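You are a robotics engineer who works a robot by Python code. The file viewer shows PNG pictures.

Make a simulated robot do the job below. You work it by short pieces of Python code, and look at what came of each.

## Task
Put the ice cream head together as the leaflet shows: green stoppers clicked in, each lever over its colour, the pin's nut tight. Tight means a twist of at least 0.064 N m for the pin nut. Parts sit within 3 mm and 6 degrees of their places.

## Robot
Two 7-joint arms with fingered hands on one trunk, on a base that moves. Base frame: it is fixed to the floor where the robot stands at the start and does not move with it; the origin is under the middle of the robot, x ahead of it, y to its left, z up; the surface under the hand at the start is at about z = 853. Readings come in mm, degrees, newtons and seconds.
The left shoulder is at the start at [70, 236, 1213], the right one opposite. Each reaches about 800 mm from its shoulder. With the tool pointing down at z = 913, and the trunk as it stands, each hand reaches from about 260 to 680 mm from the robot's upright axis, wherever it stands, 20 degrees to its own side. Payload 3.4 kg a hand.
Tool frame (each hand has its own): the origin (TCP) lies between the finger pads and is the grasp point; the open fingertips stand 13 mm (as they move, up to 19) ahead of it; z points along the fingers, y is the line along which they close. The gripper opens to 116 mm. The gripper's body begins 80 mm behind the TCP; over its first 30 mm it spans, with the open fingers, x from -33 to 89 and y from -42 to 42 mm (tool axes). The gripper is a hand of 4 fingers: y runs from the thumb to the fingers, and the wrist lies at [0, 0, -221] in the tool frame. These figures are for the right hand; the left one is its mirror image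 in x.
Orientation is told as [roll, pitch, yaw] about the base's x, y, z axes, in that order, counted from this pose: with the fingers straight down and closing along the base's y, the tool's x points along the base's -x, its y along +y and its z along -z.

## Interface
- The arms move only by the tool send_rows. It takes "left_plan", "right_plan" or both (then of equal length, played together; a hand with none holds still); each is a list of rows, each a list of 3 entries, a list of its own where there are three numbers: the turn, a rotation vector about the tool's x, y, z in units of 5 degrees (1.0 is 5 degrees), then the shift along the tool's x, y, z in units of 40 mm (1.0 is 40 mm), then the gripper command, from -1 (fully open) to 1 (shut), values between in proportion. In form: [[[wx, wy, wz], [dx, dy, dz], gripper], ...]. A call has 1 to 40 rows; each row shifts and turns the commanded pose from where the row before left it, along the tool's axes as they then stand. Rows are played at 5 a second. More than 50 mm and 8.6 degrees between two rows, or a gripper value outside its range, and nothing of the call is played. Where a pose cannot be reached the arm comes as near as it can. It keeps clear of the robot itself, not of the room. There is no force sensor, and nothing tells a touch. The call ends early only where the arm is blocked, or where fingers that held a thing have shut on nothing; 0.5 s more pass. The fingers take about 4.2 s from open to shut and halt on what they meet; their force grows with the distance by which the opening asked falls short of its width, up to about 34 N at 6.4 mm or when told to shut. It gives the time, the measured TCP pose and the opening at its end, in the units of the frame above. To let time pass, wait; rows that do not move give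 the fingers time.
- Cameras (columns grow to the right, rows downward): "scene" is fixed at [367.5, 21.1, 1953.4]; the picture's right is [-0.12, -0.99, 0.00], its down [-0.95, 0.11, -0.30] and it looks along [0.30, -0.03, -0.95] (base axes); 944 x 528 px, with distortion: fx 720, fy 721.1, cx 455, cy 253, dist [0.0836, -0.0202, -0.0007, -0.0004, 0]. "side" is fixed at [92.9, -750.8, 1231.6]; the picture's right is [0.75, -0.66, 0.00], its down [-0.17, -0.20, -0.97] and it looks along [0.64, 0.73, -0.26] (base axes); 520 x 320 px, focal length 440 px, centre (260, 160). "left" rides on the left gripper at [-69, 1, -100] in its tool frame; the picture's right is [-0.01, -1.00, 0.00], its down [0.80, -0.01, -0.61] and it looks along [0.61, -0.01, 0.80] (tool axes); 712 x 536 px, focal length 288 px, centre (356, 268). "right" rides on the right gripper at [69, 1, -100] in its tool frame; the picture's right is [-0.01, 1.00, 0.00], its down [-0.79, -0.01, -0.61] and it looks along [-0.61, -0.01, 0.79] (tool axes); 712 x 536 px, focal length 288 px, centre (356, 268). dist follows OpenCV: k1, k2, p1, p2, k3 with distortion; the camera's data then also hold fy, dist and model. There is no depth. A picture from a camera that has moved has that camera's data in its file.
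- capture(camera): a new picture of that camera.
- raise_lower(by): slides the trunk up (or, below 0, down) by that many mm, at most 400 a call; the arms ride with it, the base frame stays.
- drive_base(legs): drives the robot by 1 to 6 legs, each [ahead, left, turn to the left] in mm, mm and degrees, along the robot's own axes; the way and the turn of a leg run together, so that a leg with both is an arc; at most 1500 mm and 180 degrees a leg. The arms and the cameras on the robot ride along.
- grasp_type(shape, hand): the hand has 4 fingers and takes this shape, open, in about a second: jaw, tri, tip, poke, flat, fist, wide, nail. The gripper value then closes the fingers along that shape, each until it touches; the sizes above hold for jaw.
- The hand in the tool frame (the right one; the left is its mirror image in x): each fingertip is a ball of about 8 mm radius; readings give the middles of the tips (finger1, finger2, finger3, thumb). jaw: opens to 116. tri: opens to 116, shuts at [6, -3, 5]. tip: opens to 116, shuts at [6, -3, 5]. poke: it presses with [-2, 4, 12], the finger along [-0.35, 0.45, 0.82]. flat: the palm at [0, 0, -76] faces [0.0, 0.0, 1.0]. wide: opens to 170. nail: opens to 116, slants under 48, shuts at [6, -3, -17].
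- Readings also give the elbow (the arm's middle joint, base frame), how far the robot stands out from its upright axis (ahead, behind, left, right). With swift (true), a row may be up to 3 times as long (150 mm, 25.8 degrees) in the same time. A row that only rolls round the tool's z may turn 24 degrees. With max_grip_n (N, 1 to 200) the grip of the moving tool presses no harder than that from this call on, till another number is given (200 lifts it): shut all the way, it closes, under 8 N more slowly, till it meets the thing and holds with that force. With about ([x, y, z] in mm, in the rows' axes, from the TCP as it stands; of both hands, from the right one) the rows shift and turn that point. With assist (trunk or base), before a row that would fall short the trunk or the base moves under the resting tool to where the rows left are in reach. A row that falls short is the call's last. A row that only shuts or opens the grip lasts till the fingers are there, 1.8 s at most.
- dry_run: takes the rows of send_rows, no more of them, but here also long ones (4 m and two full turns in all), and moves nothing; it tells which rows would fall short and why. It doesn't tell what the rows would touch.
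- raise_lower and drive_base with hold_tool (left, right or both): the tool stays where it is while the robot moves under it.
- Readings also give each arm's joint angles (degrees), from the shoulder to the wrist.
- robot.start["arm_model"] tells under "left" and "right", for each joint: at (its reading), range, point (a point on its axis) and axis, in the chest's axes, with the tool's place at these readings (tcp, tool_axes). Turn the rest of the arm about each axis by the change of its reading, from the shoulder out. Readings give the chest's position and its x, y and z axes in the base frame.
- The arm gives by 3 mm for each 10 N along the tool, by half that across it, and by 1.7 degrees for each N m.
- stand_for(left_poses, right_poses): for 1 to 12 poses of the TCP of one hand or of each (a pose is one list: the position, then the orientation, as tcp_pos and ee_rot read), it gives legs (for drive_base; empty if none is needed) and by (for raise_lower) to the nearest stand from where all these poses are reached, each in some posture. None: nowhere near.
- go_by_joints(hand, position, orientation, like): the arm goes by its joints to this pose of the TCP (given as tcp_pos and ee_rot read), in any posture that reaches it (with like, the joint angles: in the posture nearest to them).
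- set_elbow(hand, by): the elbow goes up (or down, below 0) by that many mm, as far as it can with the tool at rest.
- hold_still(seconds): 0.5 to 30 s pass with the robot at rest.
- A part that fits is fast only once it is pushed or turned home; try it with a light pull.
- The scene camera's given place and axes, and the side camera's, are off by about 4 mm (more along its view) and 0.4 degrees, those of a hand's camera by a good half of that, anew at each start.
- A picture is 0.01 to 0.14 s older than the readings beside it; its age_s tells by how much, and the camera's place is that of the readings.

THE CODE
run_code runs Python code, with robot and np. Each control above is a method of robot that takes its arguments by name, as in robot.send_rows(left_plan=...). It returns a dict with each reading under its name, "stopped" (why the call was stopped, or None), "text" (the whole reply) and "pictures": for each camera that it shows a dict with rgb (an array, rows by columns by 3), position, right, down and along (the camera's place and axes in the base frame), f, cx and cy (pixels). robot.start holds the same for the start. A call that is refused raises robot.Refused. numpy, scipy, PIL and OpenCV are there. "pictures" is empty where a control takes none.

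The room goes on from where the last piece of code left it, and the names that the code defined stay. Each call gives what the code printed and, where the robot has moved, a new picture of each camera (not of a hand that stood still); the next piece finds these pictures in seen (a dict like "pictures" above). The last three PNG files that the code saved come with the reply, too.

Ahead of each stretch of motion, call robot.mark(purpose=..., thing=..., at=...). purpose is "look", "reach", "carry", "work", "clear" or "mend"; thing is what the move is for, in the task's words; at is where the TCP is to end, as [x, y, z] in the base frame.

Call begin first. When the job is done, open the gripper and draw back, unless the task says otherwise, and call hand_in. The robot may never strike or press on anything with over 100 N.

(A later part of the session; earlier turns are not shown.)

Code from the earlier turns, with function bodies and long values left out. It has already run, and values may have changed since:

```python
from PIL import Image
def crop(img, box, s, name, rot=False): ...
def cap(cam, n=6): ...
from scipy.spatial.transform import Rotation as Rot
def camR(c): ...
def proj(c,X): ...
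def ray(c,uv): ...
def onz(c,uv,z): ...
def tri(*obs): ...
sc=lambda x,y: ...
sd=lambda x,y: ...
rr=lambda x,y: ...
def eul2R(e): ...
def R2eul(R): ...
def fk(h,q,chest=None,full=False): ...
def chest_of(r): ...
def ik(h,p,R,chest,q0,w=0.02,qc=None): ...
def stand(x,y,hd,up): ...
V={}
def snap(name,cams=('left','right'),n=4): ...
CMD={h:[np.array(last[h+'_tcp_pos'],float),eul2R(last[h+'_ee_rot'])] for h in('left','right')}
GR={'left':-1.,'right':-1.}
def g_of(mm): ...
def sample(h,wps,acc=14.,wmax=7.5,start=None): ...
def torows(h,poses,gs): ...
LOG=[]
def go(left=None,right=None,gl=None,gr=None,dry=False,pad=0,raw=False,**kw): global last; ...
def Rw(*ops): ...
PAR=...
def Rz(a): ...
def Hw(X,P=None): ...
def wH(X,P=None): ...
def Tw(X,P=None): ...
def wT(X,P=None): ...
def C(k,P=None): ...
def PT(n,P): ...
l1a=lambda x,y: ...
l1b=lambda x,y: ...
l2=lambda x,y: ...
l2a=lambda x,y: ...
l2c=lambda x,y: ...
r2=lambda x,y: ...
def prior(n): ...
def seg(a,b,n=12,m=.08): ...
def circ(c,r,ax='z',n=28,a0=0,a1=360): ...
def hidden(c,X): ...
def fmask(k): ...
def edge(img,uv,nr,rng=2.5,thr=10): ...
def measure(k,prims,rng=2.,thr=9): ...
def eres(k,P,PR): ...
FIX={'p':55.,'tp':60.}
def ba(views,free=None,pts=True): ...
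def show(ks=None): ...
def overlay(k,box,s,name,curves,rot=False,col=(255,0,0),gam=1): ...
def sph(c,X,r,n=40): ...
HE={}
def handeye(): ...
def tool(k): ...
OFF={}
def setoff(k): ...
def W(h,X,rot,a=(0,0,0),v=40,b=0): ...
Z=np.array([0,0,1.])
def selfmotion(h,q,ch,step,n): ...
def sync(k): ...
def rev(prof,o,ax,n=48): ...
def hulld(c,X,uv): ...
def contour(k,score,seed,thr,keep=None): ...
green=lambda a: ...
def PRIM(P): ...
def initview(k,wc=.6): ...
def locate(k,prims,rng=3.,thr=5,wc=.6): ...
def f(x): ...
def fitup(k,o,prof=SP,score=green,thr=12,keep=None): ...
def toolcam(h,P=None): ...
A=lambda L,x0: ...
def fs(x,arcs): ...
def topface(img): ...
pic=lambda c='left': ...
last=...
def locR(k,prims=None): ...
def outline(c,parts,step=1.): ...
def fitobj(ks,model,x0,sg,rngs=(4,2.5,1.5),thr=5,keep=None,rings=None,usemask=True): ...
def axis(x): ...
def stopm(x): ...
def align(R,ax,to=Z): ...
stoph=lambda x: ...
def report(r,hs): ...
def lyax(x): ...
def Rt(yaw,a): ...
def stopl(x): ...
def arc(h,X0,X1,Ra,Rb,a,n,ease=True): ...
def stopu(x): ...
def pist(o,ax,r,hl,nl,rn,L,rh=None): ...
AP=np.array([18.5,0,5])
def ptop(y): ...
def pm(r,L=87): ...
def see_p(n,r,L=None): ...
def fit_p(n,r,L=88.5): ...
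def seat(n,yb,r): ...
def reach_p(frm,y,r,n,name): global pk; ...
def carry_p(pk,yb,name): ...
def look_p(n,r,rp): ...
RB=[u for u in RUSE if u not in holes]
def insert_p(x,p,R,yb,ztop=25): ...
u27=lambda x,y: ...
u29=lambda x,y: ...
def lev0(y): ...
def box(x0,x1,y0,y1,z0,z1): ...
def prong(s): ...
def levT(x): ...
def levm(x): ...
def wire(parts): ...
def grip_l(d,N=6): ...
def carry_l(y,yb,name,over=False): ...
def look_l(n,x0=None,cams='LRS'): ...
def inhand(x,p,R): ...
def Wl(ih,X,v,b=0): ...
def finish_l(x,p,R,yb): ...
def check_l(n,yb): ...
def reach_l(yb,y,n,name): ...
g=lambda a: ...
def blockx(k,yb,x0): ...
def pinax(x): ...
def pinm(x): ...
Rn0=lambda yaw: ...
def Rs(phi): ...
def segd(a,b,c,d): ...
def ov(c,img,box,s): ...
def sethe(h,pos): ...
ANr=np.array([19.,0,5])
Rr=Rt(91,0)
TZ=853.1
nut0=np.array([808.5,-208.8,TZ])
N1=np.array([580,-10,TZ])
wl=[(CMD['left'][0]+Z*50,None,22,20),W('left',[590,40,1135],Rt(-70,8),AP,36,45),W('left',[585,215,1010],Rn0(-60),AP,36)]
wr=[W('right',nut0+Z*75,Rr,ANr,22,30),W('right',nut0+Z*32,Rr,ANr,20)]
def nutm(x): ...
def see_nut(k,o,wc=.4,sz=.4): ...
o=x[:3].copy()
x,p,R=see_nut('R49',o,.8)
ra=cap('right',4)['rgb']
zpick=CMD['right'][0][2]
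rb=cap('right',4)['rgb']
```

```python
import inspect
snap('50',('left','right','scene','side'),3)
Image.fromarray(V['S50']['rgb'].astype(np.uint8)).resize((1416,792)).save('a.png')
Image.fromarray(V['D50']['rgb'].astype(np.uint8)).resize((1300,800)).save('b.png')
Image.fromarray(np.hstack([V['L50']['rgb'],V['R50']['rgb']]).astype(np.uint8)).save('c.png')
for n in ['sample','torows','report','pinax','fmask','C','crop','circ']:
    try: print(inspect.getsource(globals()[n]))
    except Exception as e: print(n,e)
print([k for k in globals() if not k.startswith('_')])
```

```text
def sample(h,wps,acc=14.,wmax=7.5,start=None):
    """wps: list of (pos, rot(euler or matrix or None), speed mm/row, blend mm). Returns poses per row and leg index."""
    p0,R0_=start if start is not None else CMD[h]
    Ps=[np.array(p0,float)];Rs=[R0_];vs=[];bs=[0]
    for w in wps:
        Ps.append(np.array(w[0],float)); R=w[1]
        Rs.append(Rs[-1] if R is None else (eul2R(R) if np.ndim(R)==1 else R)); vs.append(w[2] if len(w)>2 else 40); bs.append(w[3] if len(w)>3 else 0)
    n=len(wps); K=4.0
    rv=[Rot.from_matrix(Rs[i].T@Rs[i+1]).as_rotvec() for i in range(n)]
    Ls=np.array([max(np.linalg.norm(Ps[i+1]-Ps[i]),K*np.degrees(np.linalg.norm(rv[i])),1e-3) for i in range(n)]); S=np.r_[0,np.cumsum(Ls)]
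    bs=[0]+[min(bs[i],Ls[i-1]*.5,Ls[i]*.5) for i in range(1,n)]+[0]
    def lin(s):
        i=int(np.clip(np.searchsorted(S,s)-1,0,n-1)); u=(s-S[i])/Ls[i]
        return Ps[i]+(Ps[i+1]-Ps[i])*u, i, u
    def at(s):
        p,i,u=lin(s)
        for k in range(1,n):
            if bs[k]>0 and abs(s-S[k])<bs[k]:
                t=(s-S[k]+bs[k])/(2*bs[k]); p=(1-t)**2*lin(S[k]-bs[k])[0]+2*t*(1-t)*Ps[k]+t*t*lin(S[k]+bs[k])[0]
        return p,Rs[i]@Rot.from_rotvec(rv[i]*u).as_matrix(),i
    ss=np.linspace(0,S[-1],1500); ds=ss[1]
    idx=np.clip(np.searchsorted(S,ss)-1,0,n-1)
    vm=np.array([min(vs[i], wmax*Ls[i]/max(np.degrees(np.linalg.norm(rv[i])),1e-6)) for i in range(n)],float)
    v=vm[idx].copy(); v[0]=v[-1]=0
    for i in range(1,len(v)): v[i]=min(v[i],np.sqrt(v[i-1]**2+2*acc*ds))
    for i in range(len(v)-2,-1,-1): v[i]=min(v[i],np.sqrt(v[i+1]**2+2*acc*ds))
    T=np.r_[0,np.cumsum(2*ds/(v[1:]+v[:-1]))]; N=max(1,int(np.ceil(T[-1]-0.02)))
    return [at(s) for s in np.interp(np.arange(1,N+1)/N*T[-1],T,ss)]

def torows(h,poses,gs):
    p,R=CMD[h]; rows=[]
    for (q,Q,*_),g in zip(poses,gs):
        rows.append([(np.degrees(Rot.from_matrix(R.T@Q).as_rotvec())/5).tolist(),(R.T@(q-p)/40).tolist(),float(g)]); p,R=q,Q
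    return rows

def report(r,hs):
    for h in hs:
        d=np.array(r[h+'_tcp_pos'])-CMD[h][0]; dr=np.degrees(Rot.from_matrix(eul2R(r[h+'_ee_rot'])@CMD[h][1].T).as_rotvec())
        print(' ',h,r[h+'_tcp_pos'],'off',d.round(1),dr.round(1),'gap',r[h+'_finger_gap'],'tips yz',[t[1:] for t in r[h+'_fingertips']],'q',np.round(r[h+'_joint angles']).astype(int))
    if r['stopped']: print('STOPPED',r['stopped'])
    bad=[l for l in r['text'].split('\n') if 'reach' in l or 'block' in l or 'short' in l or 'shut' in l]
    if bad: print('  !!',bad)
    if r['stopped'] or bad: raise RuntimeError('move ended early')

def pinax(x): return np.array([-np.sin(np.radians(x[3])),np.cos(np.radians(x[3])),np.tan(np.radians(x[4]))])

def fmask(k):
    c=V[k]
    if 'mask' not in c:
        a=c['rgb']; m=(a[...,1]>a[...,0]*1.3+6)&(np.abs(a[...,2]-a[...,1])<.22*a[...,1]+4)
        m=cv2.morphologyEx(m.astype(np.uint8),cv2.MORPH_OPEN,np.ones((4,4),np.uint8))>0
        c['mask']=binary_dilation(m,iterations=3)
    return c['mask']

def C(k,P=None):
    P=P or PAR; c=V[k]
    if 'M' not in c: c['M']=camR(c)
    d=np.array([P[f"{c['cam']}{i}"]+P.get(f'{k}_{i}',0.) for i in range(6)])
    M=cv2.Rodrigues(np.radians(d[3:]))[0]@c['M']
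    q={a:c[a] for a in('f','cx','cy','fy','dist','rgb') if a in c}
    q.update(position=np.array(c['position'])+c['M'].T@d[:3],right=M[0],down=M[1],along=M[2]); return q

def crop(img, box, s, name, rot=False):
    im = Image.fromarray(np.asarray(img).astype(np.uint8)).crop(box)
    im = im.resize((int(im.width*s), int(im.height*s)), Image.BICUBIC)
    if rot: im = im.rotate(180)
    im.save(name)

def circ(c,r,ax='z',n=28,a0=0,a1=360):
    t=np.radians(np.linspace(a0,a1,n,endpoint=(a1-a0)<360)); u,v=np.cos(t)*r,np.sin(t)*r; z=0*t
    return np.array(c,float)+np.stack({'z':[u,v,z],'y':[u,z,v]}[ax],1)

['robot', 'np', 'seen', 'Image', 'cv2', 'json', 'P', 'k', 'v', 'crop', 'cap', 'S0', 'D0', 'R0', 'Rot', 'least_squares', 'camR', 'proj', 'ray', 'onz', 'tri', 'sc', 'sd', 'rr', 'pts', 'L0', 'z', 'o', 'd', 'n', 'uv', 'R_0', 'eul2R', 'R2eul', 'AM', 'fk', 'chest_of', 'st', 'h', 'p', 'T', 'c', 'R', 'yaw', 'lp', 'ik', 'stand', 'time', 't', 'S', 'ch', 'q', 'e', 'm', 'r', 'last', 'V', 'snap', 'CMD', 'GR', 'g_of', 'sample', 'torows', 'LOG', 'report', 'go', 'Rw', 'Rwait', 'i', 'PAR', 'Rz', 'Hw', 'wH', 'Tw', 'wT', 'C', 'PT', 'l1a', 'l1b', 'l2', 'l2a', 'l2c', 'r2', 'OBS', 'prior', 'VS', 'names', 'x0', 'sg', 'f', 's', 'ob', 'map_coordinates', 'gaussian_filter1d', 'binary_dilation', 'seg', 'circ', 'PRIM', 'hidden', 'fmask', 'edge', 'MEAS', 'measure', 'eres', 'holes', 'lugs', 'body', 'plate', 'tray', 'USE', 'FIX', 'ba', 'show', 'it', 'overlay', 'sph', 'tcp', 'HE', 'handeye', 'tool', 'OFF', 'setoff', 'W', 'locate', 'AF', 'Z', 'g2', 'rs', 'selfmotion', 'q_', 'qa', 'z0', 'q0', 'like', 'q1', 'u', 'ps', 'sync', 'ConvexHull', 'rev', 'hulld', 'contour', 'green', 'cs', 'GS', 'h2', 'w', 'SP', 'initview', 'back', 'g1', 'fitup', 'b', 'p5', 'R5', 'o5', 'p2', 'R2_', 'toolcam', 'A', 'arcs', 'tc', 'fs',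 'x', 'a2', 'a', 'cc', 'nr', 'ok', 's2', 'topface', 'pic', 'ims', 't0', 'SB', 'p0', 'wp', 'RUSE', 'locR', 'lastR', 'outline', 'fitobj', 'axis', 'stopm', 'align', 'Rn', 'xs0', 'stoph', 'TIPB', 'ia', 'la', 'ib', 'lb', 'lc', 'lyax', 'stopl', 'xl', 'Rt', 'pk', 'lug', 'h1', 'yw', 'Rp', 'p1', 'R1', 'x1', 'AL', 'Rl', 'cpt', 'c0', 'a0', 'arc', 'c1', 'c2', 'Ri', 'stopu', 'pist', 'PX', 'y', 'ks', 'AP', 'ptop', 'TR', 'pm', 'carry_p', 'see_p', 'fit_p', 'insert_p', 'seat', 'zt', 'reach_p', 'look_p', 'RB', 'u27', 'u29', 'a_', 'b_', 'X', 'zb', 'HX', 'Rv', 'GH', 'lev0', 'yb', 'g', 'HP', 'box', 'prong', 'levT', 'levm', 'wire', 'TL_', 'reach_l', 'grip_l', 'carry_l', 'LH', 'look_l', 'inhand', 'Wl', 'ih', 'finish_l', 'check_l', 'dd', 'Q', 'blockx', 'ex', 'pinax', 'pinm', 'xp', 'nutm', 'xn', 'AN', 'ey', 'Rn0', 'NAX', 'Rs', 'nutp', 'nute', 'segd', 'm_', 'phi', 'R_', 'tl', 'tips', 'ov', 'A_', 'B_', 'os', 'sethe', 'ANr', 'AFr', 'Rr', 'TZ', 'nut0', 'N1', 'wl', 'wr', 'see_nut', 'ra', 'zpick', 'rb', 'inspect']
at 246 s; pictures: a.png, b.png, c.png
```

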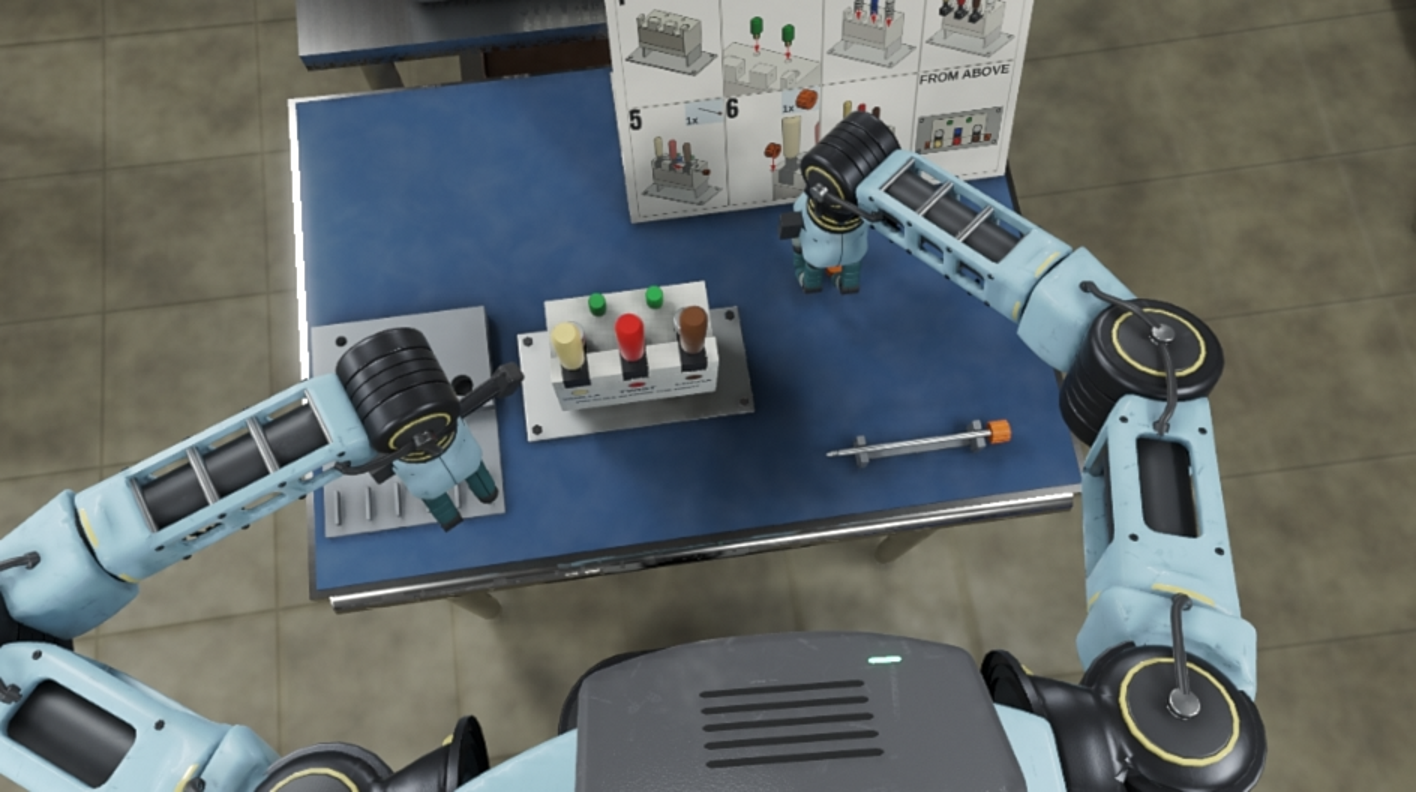

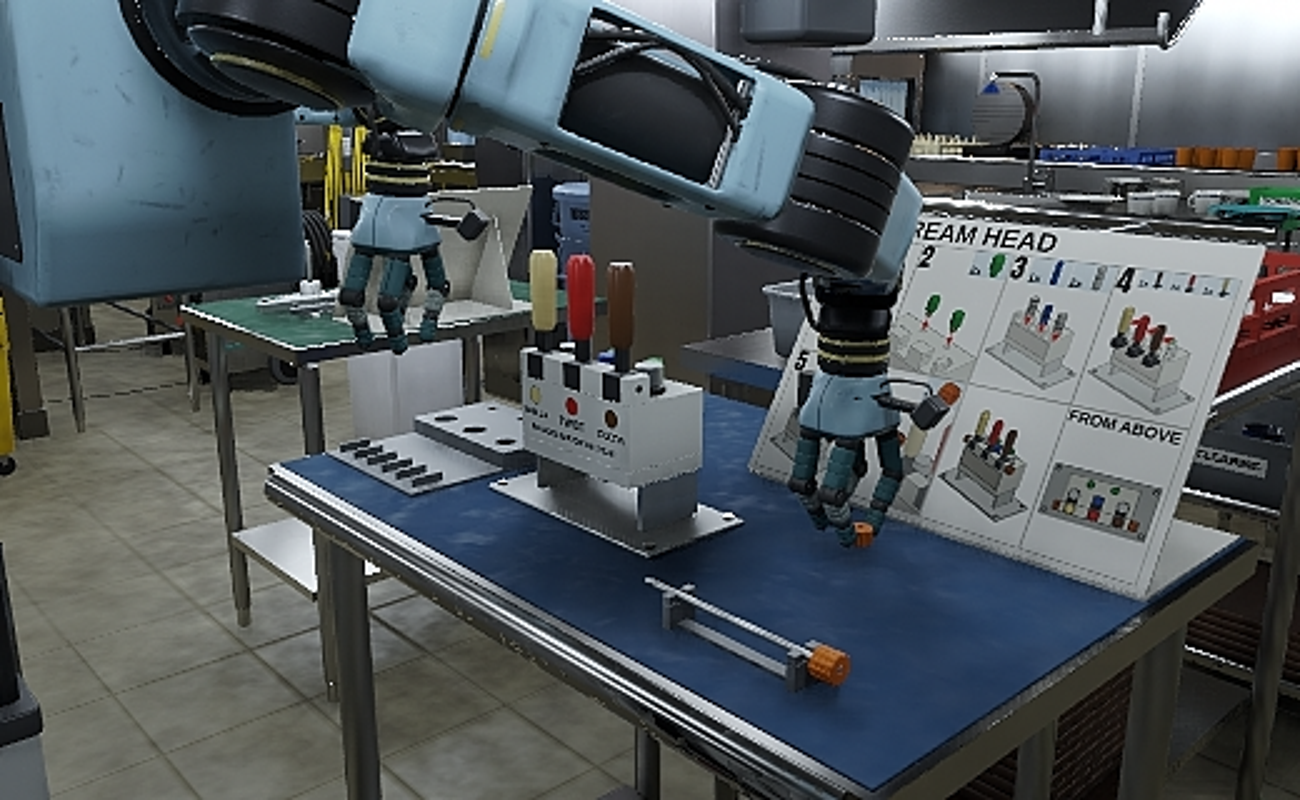

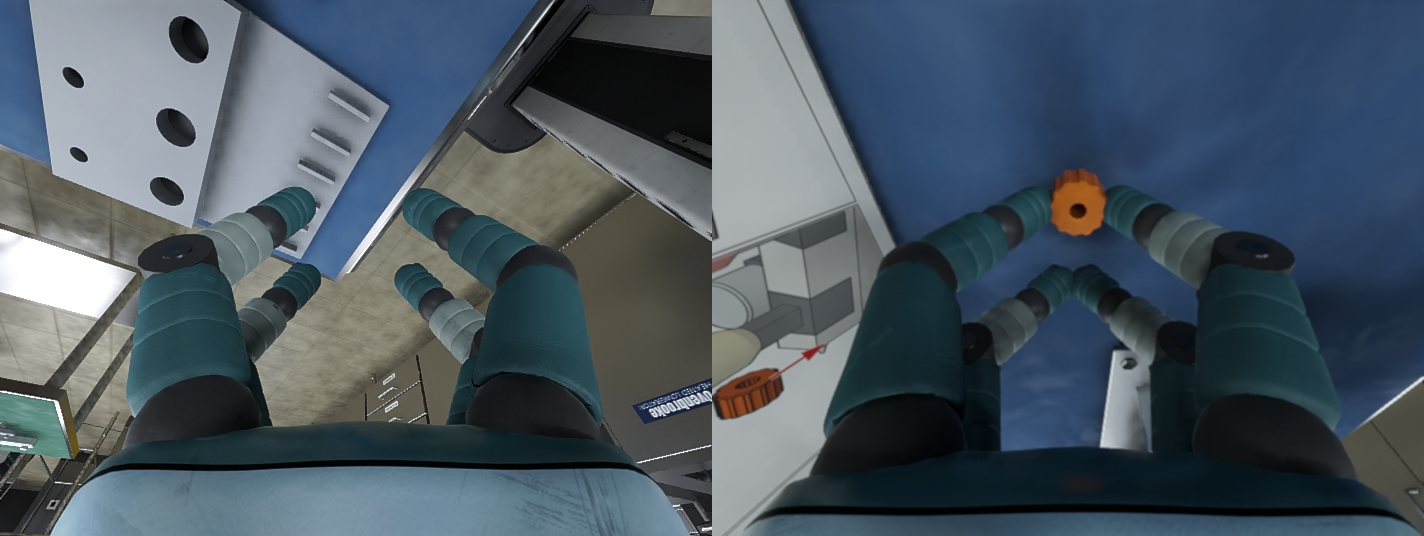

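```python
an=np.array([19.3,2,5])
pe=W('right',N1+[0,0,10],Rr,an); pe=np.r_[pe[0][:2],zpick+.2]; print(pe)
p0=CMD['right'][0]
wr=[(p0+[-15,0,48],None,30,25),(np.array([600,-172,930.]),None,45,80),(pe+[0,0,32],None,45,22),(pe+[0,0,4],None,16,0),(pe,None,4,0)]
go(right=wr,dry=True)
ps=sample('right',wr); print(np.round([p[0] for p in ps]))
```

```text
[583.77   8.83 868.01]
16 rows every row is in reach
right fingertips at the last pose, as now bent (base frame): [[564.0, -10.0, 864.0], [575.0, 28.0, 865.0], [587.0, 28.0, 865.0], [596.0, -10.0, 864.0]]
[[ 808. -190.  886.]
 [ 802. -190.  904.]
 [ 788. -190.  923.]
 [ 756. -187.  928.]
 [ 713. -183.  929.]
 [ 671. -179.  929.]
 [ 636. -167.  928.]
 [ 611. -146.  925.]
 [ 597. -115.  920.]
 [ 591.  -74.  914.]
 [ 588.  -34.  907.]
 [ 585.   -4.  902.]
 [ 584.    7.  894.]
 [ 584.    9.  880.]
 [ 584.    9.  871.]
 [ 584.    9.  868.]]
at 246 s; pictures: scene, side
```

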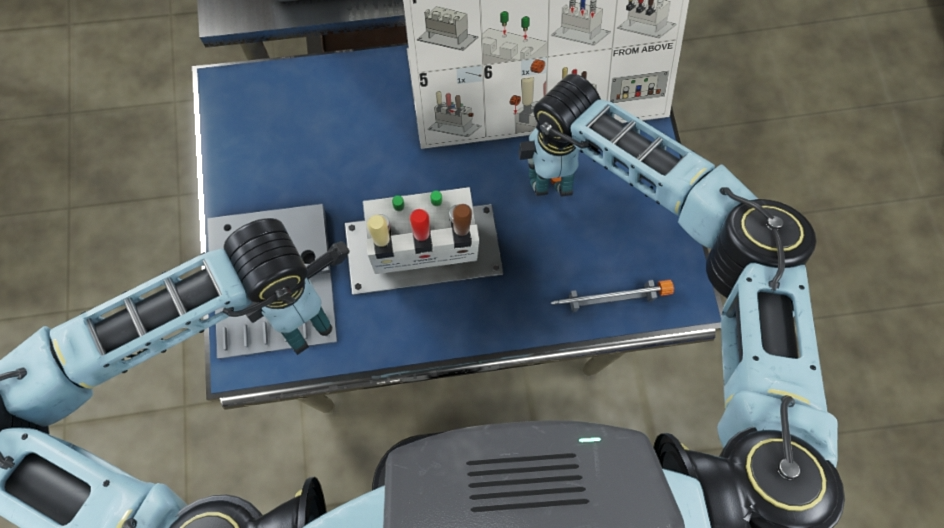

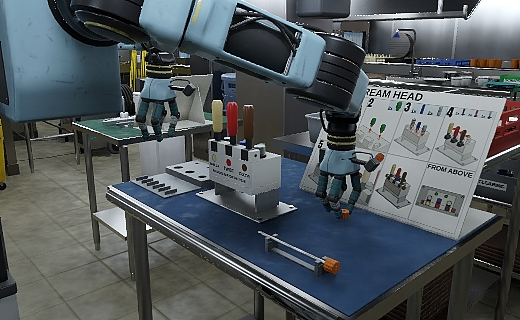

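```python
wr=[(p0+[-15,0,48],None,26,25),(np.array([595,-172,930.]),None,40,80),(pe+[0,0,32],None,38,22),(pe+[0,0,5],None,12,0),(pe,None,2.5,0)]
robot.mark(purpose='carry',thing="the pin's nut",at=pe.round().tolist())
go(right=wr)
snap('51',('right',),3)
crop(V['R51']['rgb'],(256,130,476,300),4,'a.png')
```

```text
19 rows, clock 247.4
  right [715.1, -183.1, 930.2] off [ 131.3 -191.9   62.2] [-0.1  0.1  0.1] gap 0.0 tips yz [[7.6, 5.0], [5.8, 4.9], [-6.1, 4.6], [-5.0, 5.3]] q [  70   42  -89   99 -106   81   56]
STOPPED stopped in row 6 (right hand): the held thing left the tool; the commanded pose is now the measured one
Traceback (most recent call last):
  File "code77", line 3, in <module>
    go(right=wr)
    ~~^^^^^^^^^^
  File "code7", line 70, in go
    print(N,'rows, clock',r['clock']); report(r,PS); return r
                                       ~~~~~~^^^^^^
  File "code33", line 9, in report
    if r['stopped'] or bad: raise RuntimeError('move ended early')
                            ^^^^^^^^^^^^^^^^^^^^^^^^^^^^^^^^^^^^^^
RuntimeError: move ended early
at 247 s; pictures: scene, right, side
```

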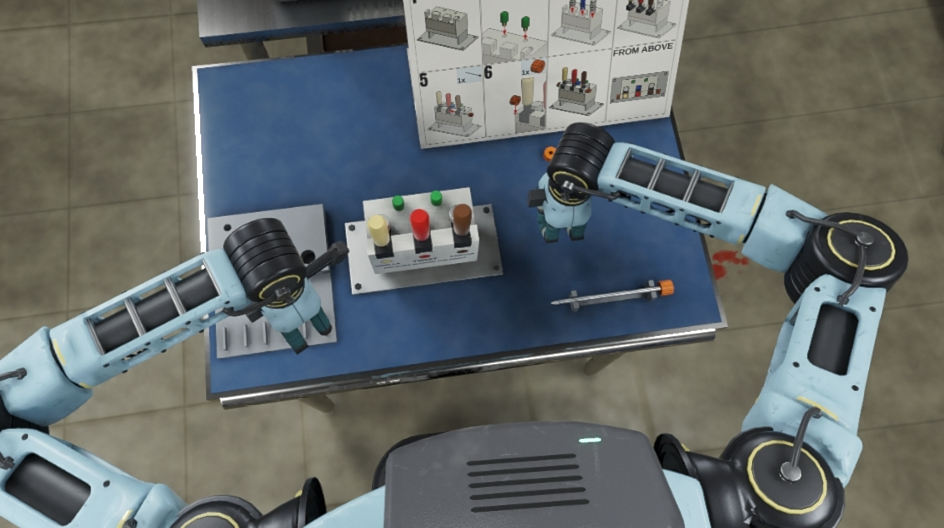

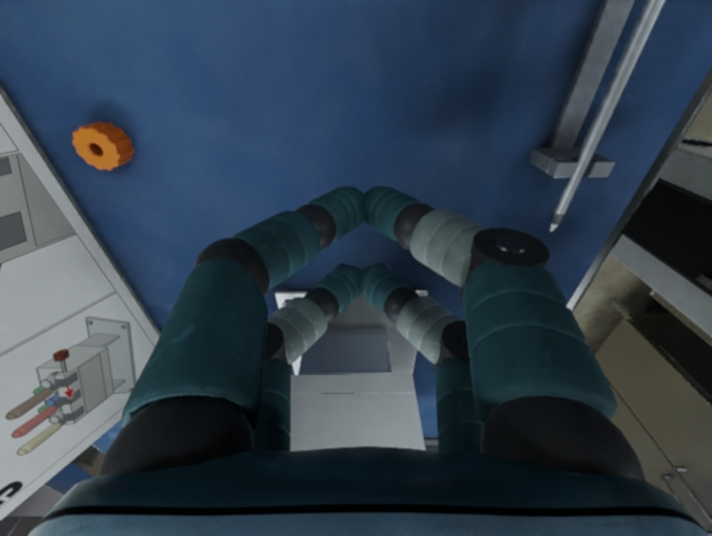

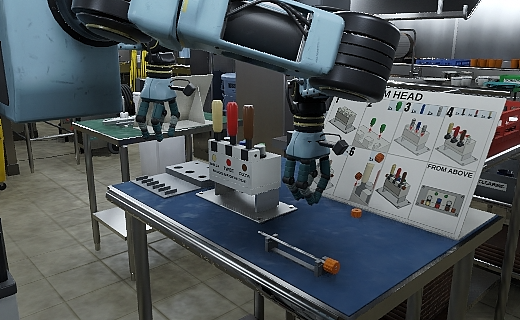

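```python
print(last['text'])
print([k for k in V][-14:])
for l in LOG[-6:]:
    r=l[1]; print(r['clock'],l[0]['right'][0],r['right_tcp_pos'],r['right_fingertips'])
ks=[k for k in V if k[0]=='R'][-4:]
Image.fromarray(np.vstack([np.hstack([np.array(Image.fromarray((255*(V[k]['rgb']/255)**.7).astype(np.uint8)).crop((286,140,446,260)).resize((720,540),Image.BICUBIC)) for k in ks[i:i+2]]) for i in (0,2)])).save('a.png'); print(ks)
```

```text
clock: 247.4
left_tcp_pos: [595.5, 197.7, 1012.2]
left_ee_rot: [0.0, 4.7, -59.6]
left_finger_gap: 34.0
left_shape: tri
left_fingertips: [[-19.3, 25.7, 5.4], [19.3, 25.3, 4.7], [19.3, -25.2, 4.6], [-19.4, -25.1, 4.9]]
left_joint angles: [71.6, 64.4, -80.8, 132.1, -100.4, 94.3, -82.6]
left_elbow: [457.4, 450.0, 1239.7]
right_tcp_pos: [715.1, -183.1, 930.2]
right_ee_rot: [0.1, 0.1, 91.1]
right_finger_gap: 0.0
right_shape: jaw
right_fingertips: [[18.4, 7.6, 5.0], [-19.7, 5.8, 4.9], [-18.6, -6.1, 4.6], [18.5, -5.0, 5.3]]
right_joint angles: [70.5, 42.5, -88.7, 98.8, -106.3, 80.6, 56.3]
right_elbow: [525.5, -417.6, 1213.7]
right joints allow a turn about the tool's z of: [120.0, -230.0]
trunk travel left (down, up): [-790.0, 150.0]
robot x, y, heading: [255.2, -20.5, 0.0]
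stands out: [514.0, 263.0, 534.0, 464.0]
chest position: [253.2, -19.6, 1282.6]
chest axes: [[1.0, 0.0001, -0.0029], [-0.0001, 1.0, -0.0004], [0.0029, 0.0004, 1.0]]
stopped in row 6 (right hand): the held thing left the tool; the commanded pose is now the measured one
['L46', 'R46', 'L47', 'R47', 'S47', 'L48', 'R48', 'S48', 'D48', 'R49', 'L50', 'R50', 'S50', 'D50']
235.9 [ 705. -150. 1005.] [703.8, -151.4, 1004.7] [[19.3, 65.0, 4.9], [-18.6, 66.1, 3.9], [-19.6, -64.9, 5.1], [18.7, -65.8, 4.9]]
240.0 [ 809.37 -190.2   890.8 ] [808.4, -188.7, 891.8] [[19.4, 24.3, 5.3], [-19.3, 24.8, 5.4], [-17.9, -25.3, 5.2], [19.3, -25.4, 5.0]]
241.5 [ 809.48 -189.95  867.41] [807.9, -188.7, 868.2] [[19.4, 24.3, 5.3], [-19.3, 24.8, 5.4], [-17.9, -25.3, 5.2], [19.3, -25.4, 5.0]]
244.7 [ 809.88 -190.45  867.81] [807.2, -190.5, 868.9] [[19.5, 18.3, 5.0], [-20.1, 6.3, 3.9], [-19.9, -5.9, 3.7], [19.1, -14.3, 4.8]]
245.7 [ 809.88 -190.45  879.81] [809.6, -188.8, 880.7] [[19.5, 18.3, 5.0], [-20.1, 6.3, 3.9], [-19.9, -5.9, 3.7], [19.1, -14.3, 4.8]]
247.4 [583.77   8.83 868.01] [715.1, -183.1, 930.2] [[18.4, 7.6, 5.0], [-19.7, 5.8, 4.9], [-18.6, -6.1, 4.6], [18.5, -5.0, 5.3]]
['R47', 'R48', 'R49', 'R50']
at 247 s; pictures: a.png
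```

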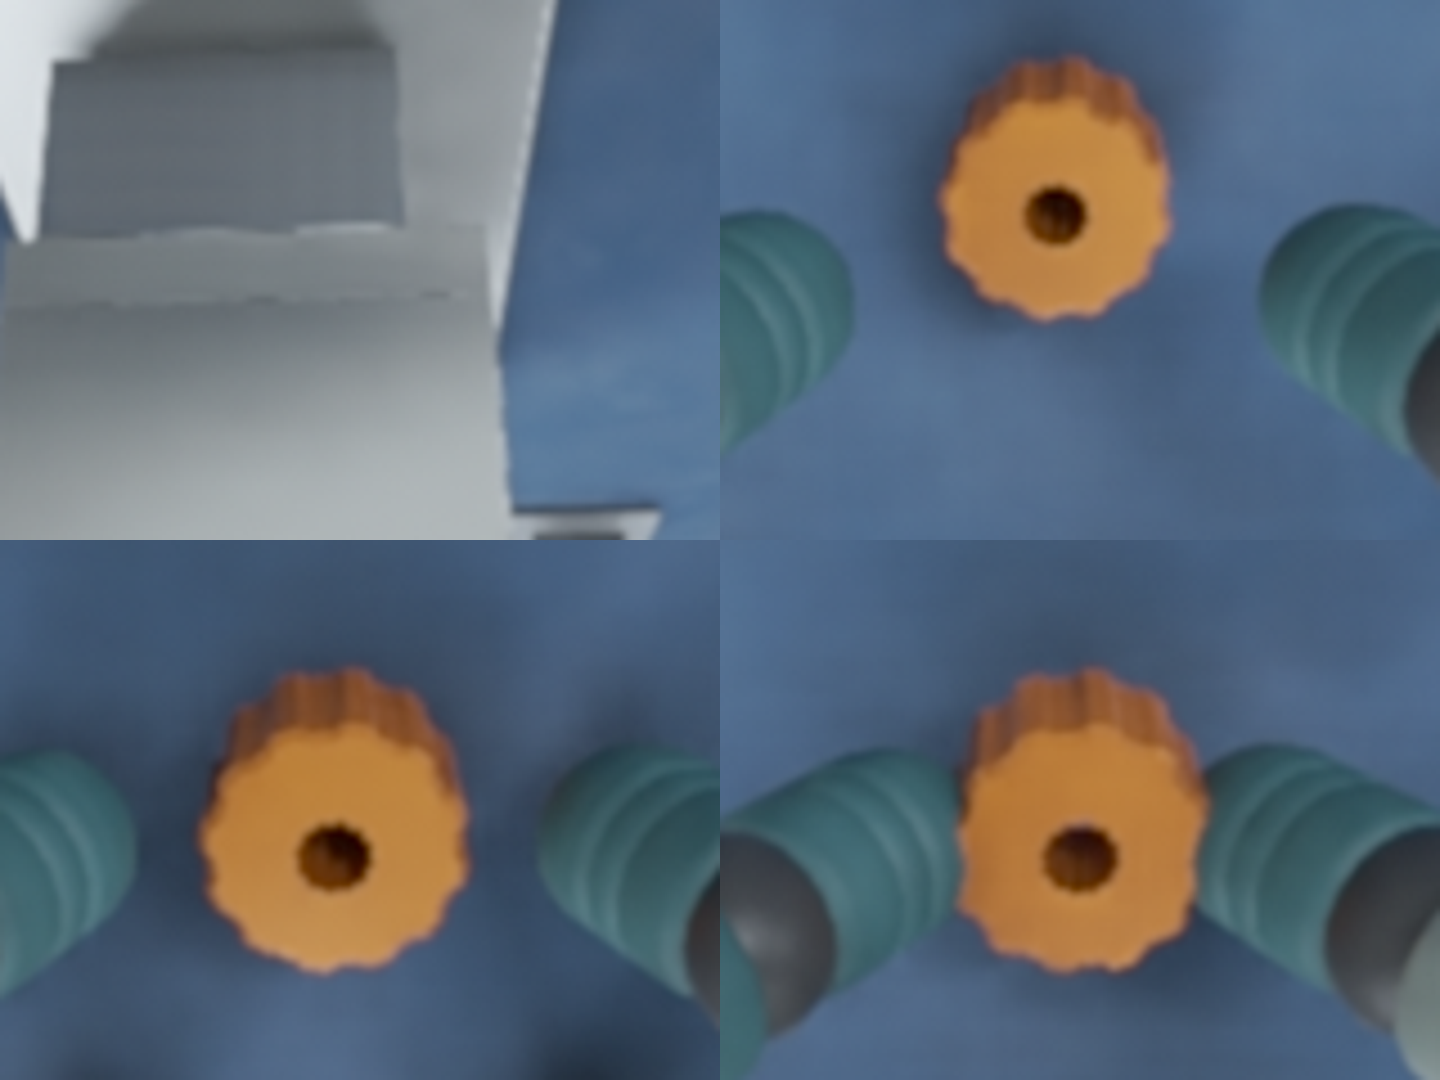

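```python
CMD['right']=[np.array(last['right_tcp_pos']),eul2R(last['right_ee_rot'])]
OFFr_old=OFF['right']; OFF['right']=(np.zeros(3),np.eye(3))
snap('51',('right','scene','side'),4)
print(GR, RB)
locate('R51',RB,wc=.33); setoff('R51')
print('nut R',onz(C('R51'),(95,149),867),'S',onz(C('S51'),(550,152),867))
crop(V['S51']['rgb'],(380,0,720,200),4,'a.png')
crop(V['D51']['rgb'],(280,60,520,270),5,'b.png')
crop(255*(V['R51']['rgb']/255)**.7,(0,0,712,536),2,'c.png')
```

```text
{'left': 0.4137931034482759, 'right': 1.0} ['tB', 'tL', 'tR', 'vBL', 'vBR', 'vFR', 'vFL', 'bB', 'bF', 'bL', 'bR', 'pinR', 'plB', 'plF', 'l4F', 'l3F', 'l2F']
R51 19 edge pts, px 0.13 [ 0.2   0.19 -0.37  0.03  0.02  0.03]
R51 tool [ 714.59 -183.38  928.58] [-0.02  0.13 91.15] minus cmd [-0.51 -0.28 -1.62] [-0.02 -0.12  0.05]
nut R [ 853.81 -207.43  867.  ] S [ 855.37 -205.74  867.  ]
at 247 s; pictures: a.png, b.png, c.png
```

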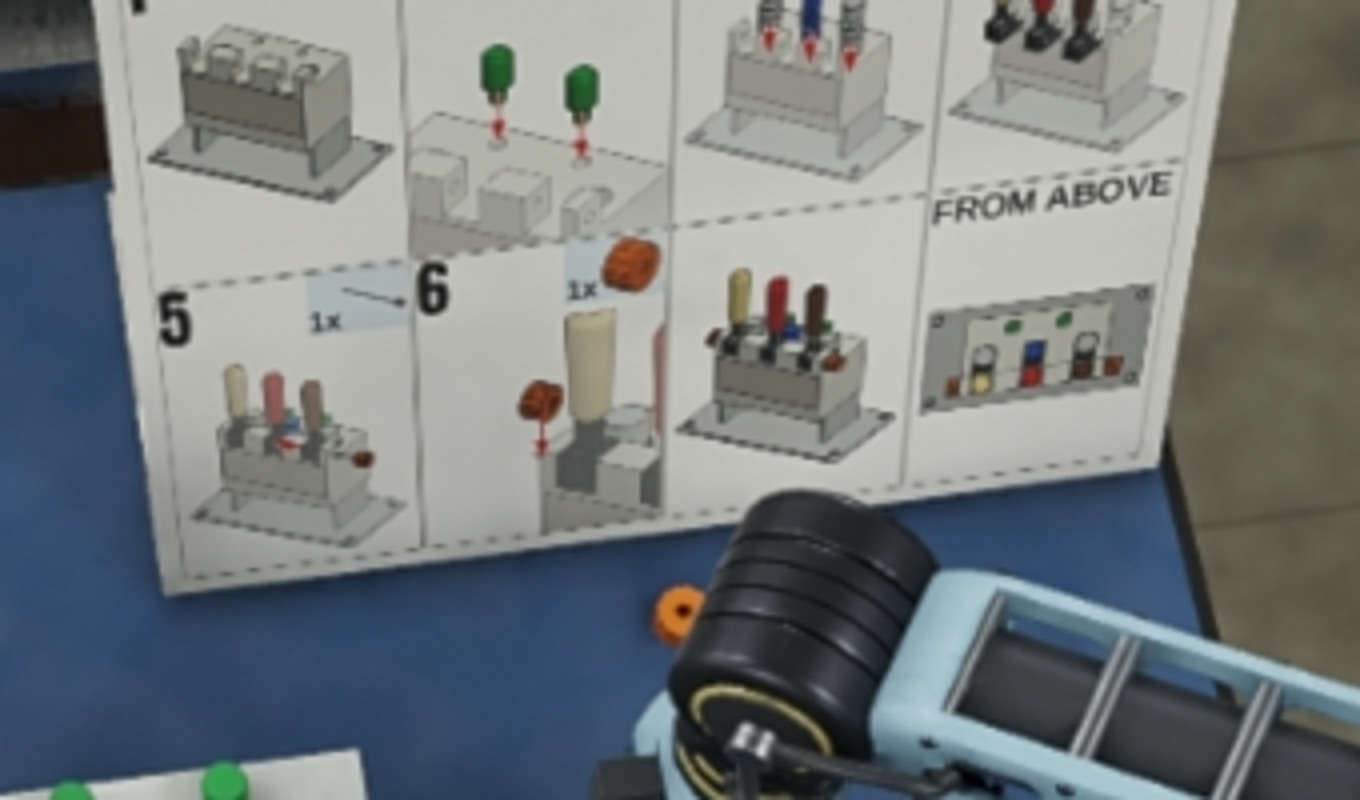

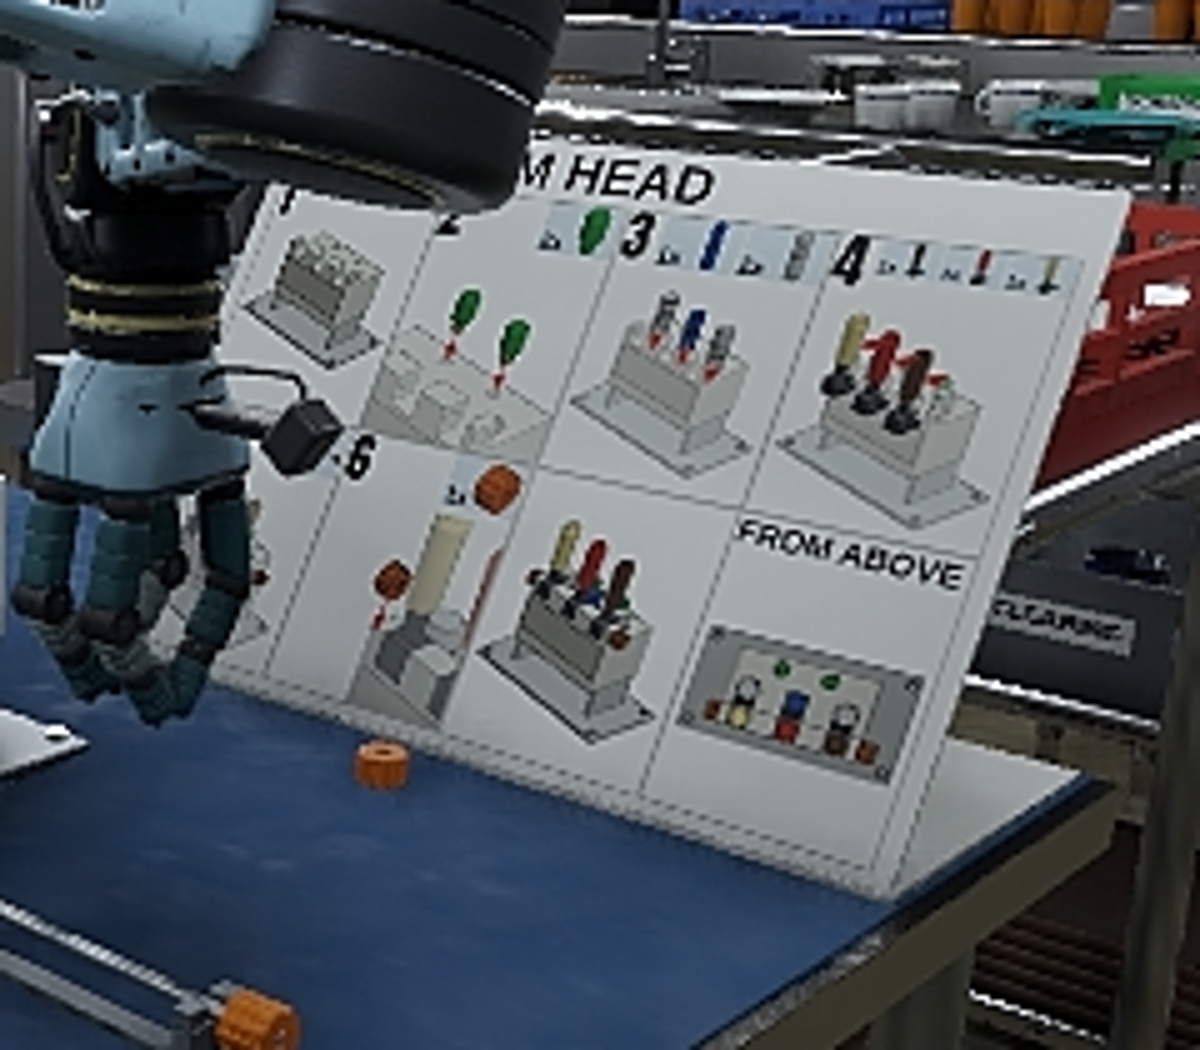

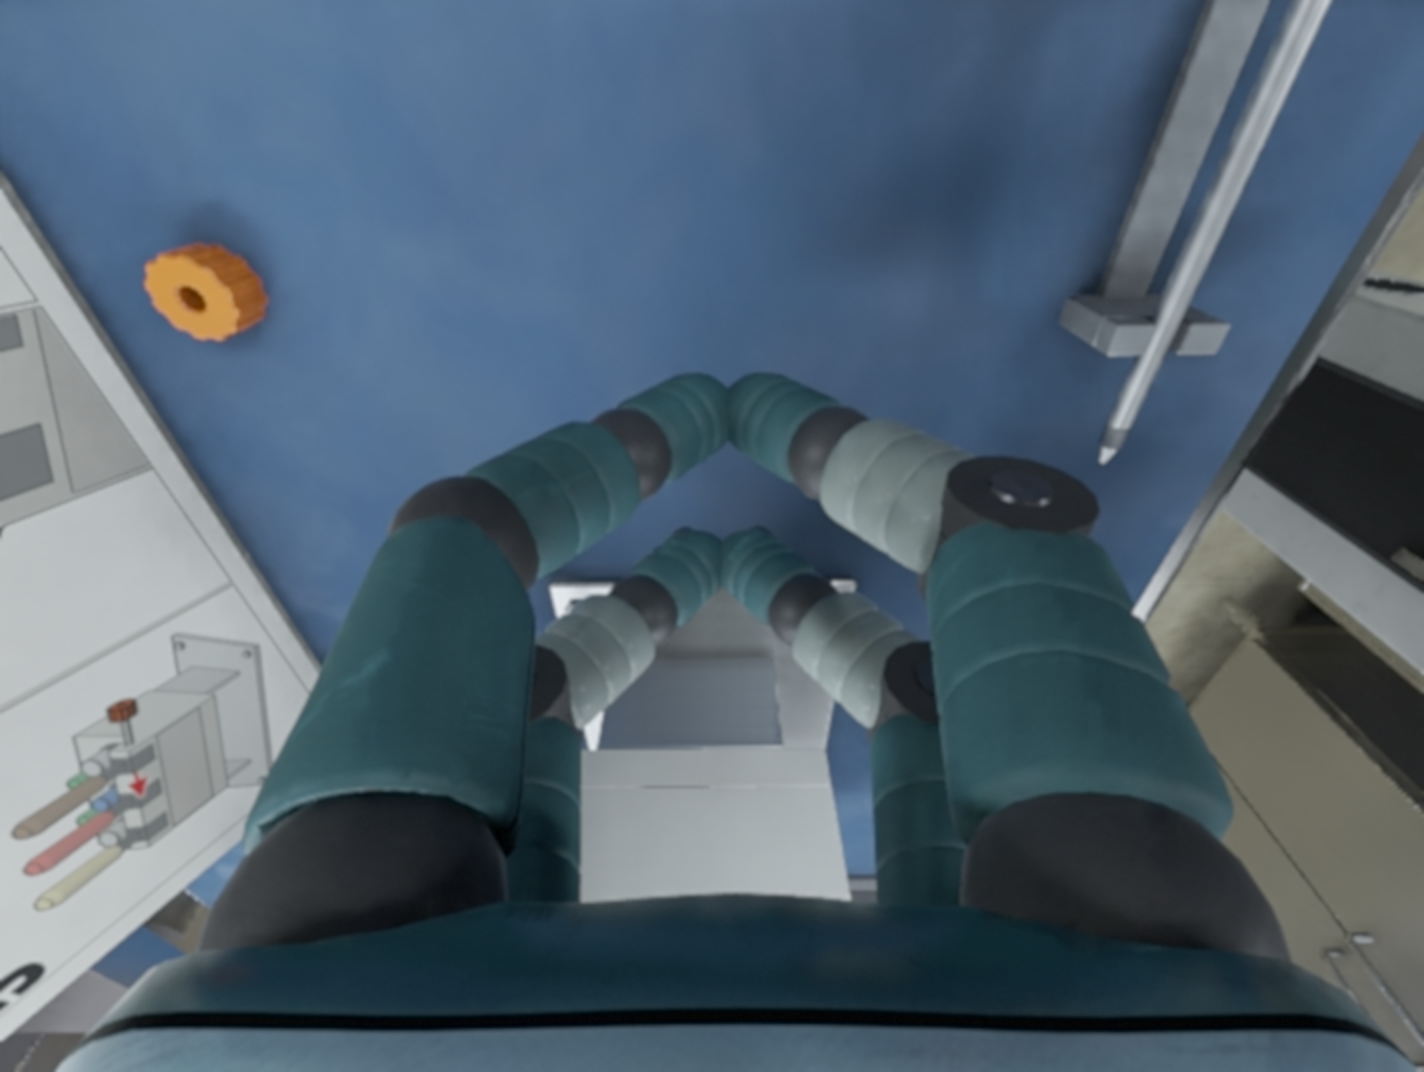

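```python
import linecache,re
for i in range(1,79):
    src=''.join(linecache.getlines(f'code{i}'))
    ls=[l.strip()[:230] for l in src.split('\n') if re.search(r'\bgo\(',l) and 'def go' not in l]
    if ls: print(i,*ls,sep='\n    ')
bl=onz(C('S51'),(380+165/4,596/4),853.1); br=onz(C('S51'),(380+1160/4,466/4),853.1); print(bl,br, onz(C('R51'),(0,85),853.1),onz(C('R51'),(158,328),853.1))
o,d=ray(C('D51'),(280+1130/5,60+192/5)); print(o+d*(br[1]+2-o[1])/d[1])
```

```text
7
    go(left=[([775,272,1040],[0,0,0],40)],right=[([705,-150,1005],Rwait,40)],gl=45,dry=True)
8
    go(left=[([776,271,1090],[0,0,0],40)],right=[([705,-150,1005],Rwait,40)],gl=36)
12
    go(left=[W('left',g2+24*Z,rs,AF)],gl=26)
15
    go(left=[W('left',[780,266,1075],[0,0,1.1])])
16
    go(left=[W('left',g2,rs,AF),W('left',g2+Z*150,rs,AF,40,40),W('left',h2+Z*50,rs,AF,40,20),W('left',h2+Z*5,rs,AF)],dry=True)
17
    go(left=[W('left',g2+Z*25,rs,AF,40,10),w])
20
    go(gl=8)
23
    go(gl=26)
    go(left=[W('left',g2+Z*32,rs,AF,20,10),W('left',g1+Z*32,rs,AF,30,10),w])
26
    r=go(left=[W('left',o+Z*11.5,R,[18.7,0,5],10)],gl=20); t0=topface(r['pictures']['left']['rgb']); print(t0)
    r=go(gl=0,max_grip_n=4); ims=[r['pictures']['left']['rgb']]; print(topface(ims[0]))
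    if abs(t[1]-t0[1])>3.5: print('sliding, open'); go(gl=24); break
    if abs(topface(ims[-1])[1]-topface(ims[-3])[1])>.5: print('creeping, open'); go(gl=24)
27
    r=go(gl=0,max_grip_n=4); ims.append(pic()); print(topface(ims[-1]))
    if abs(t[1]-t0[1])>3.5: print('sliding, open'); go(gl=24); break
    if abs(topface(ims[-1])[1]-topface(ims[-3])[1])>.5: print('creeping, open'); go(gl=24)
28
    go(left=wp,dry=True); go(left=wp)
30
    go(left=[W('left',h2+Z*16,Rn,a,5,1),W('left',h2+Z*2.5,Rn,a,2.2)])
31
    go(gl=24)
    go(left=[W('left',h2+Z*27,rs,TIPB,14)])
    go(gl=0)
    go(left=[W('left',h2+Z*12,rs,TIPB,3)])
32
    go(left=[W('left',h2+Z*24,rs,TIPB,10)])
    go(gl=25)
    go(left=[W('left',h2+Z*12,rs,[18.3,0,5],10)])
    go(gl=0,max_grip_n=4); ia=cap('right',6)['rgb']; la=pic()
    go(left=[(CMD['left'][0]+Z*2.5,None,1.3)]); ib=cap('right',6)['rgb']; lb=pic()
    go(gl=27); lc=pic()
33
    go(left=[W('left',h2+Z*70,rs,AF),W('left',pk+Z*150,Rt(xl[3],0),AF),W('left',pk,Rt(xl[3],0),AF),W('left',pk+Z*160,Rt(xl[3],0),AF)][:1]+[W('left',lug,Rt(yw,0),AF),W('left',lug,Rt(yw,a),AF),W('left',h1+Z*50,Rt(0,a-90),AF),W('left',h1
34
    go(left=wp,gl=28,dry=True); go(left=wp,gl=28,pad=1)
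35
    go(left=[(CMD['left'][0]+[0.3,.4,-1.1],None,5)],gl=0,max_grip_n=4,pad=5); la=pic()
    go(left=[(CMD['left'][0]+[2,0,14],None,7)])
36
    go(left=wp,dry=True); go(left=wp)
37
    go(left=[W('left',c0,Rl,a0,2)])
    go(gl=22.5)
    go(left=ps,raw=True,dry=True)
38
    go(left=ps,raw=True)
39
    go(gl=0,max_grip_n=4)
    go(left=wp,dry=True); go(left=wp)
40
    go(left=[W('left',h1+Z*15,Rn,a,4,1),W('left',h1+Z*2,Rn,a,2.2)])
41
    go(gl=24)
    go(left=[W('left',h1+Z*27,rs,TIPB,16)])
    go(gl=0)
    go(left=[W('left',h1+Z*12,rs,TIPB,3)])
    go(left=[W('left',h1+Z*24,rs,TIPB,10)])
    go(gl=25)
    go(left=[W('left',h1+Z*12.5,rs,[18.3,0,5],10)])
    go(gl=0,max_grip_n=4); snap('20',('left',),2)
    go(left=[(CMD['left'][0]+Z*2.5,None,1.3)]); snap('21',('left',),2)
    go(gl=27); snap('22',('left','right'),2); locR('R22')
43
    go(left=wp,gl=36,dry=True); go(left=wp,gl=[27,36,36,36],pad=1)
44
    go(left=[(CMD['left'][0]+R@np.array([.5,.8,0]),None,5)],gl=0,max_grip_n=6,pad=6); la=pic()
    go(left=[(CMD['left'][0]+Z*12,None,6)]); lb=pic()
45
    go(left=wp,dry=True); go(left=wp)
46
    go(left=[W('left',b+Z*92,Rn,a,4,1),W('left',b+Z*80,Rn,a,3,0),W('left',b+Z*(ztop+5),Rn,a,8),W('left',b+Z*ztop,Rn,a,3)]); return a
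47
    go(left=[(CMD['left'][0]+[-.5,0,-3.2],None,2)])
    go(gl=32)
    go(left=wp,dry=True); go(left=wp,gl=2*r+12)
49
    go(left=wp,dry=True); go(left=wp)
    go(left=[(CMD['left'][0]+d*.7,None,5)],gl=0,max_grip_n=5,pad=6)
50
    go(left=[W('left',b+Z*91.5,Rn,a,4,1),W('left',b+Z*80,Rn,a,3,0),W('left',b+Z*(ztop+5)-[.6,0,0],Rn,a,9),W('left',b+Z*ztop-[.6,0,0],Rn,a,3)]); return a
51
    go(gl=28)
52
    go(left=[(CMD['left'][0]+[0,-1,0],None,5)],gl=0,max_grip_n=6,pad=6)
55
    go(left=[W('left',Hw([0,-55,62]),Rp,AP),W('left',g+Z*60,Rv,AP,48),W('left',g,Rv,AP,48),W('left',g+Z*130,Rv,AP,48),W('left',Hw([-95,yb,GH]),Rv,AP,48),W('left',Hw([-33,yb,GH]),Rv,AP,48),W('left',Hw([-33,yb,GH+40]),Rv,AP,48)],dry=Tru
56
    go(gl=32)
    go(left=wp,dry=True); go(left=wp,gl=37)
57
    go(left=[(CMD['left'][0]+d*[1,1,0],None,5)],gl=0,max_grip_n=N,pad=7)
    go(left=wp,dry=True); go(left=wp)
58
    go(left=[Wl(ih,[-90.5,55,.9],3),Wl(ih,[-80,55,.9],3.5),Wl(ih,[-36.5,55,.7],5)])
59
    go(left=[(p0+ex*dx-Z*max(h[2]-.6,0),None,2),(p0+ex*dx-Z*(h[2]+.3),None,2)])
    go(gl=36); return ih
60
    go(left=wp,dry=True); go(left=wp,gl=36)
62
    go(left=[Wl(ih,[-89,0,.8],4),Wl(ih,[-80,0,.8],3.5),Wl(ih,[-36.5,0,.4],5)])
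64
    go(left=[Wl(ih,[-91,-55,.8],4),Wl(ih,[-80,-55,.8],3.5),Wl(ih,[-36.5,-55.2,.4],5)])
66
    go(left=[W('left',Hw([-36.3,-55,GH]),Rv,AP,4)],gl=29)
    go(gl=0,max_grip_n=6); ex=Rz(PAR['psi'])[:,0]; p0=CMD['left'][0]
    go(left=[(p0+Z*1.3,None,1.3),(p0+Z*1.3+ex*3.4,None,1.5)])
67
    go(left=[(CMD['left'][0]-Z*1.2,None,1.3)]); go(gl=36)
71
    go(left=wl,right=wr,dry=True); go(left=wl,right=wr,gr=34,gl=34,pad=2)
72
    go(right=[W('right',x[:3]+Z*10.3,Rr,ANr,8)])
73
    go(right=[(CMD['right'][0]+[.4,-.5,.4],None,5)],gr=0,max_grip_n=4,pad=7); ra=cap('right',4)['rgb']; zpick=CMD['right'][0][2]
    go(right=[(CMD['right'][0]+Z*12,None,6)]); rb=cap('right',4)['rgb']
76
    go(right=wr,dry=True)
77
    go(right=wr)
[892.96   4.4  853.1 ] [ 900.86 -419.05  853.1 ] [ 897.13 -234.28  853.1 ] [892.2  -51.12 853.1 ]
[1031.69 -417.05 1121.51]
at 247 s; pictures: none, as the robot has not moved
```

```python
ims=[V['R49']['rgb'],ra,rb,V['R50']['rgb']]
Image.fromarray(np.vstack([np.hstack([np.array(Image.fromarray((255*(im/255)**.7).astype(np.uint8)).crop((286,140,446,260)).resize((720,540),Image.BICUBIC)) for im in ims[i:i+2]]) for i in (0,2)])).save('a.png')
def holec(im,box=(340,185,390,235)):
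    a=im[box[1]:box[3],box[0]:box[2]]; w=np.clip((np.median(a[...,0])*.75-a[...,0]),0,30)*(a[...,0]>a[...,2]*1.2)
    yy,xx=np.mgrid[box[1]:box[3],box[0]:box[2]]; cx,cy=(box[0]+box[2])/2,(box[1]+box[3])/2
    for _ in range(4):
        m=w*(np.hypot(xx-cx,yy-cy)<14); cx,cy=(m*xx).sum()/m.sum(),(m*yy).sum()/m.sum()
    return np.round([cx,cy,m.sum()/30],2)
for im in ims: print(holec(im))
xn2=fitobj(['R51','D51'],nutm,[854,-207.4,853.1,0,0],[3,3,1,.1,.1],rngs=(4,2,1.5),rings={'R51':lambda x:circ(x[:3]+14*axis(x),3.15,n=24)})
overlay('R51',(40,100,160,200),8,'b.png',[circ(xn2[:3],11,n=60),circ(xn2[:3]+14*Z,11,n=60),circ(xn2[:3]+14*Z,3.1)])
Image.fromarray(np.hstack([np.array(Image.fromarray((255*(V[k]['rgb']/255)**.7).astype(np.uint8)).crop((310,175,370,230)).resize((660,605),Image.BICUBIC)) for k in ('D48','D50')])).save('c.png')
```

```text
[359.97 209.97 194.82]
[365.73 210.17 191.73]
[365.72 210.2  190.94]
[365.72 210.2  192.03]
fit [ 855.69 -206.41  850.7    -0.01   -0.  ] +- [0.35 0.12 0.41 0.1  0.1 ] {'R51': 172, 'D51': 35} res 0.44
at 247 s; pictures: a.png, b.png, c.png
```

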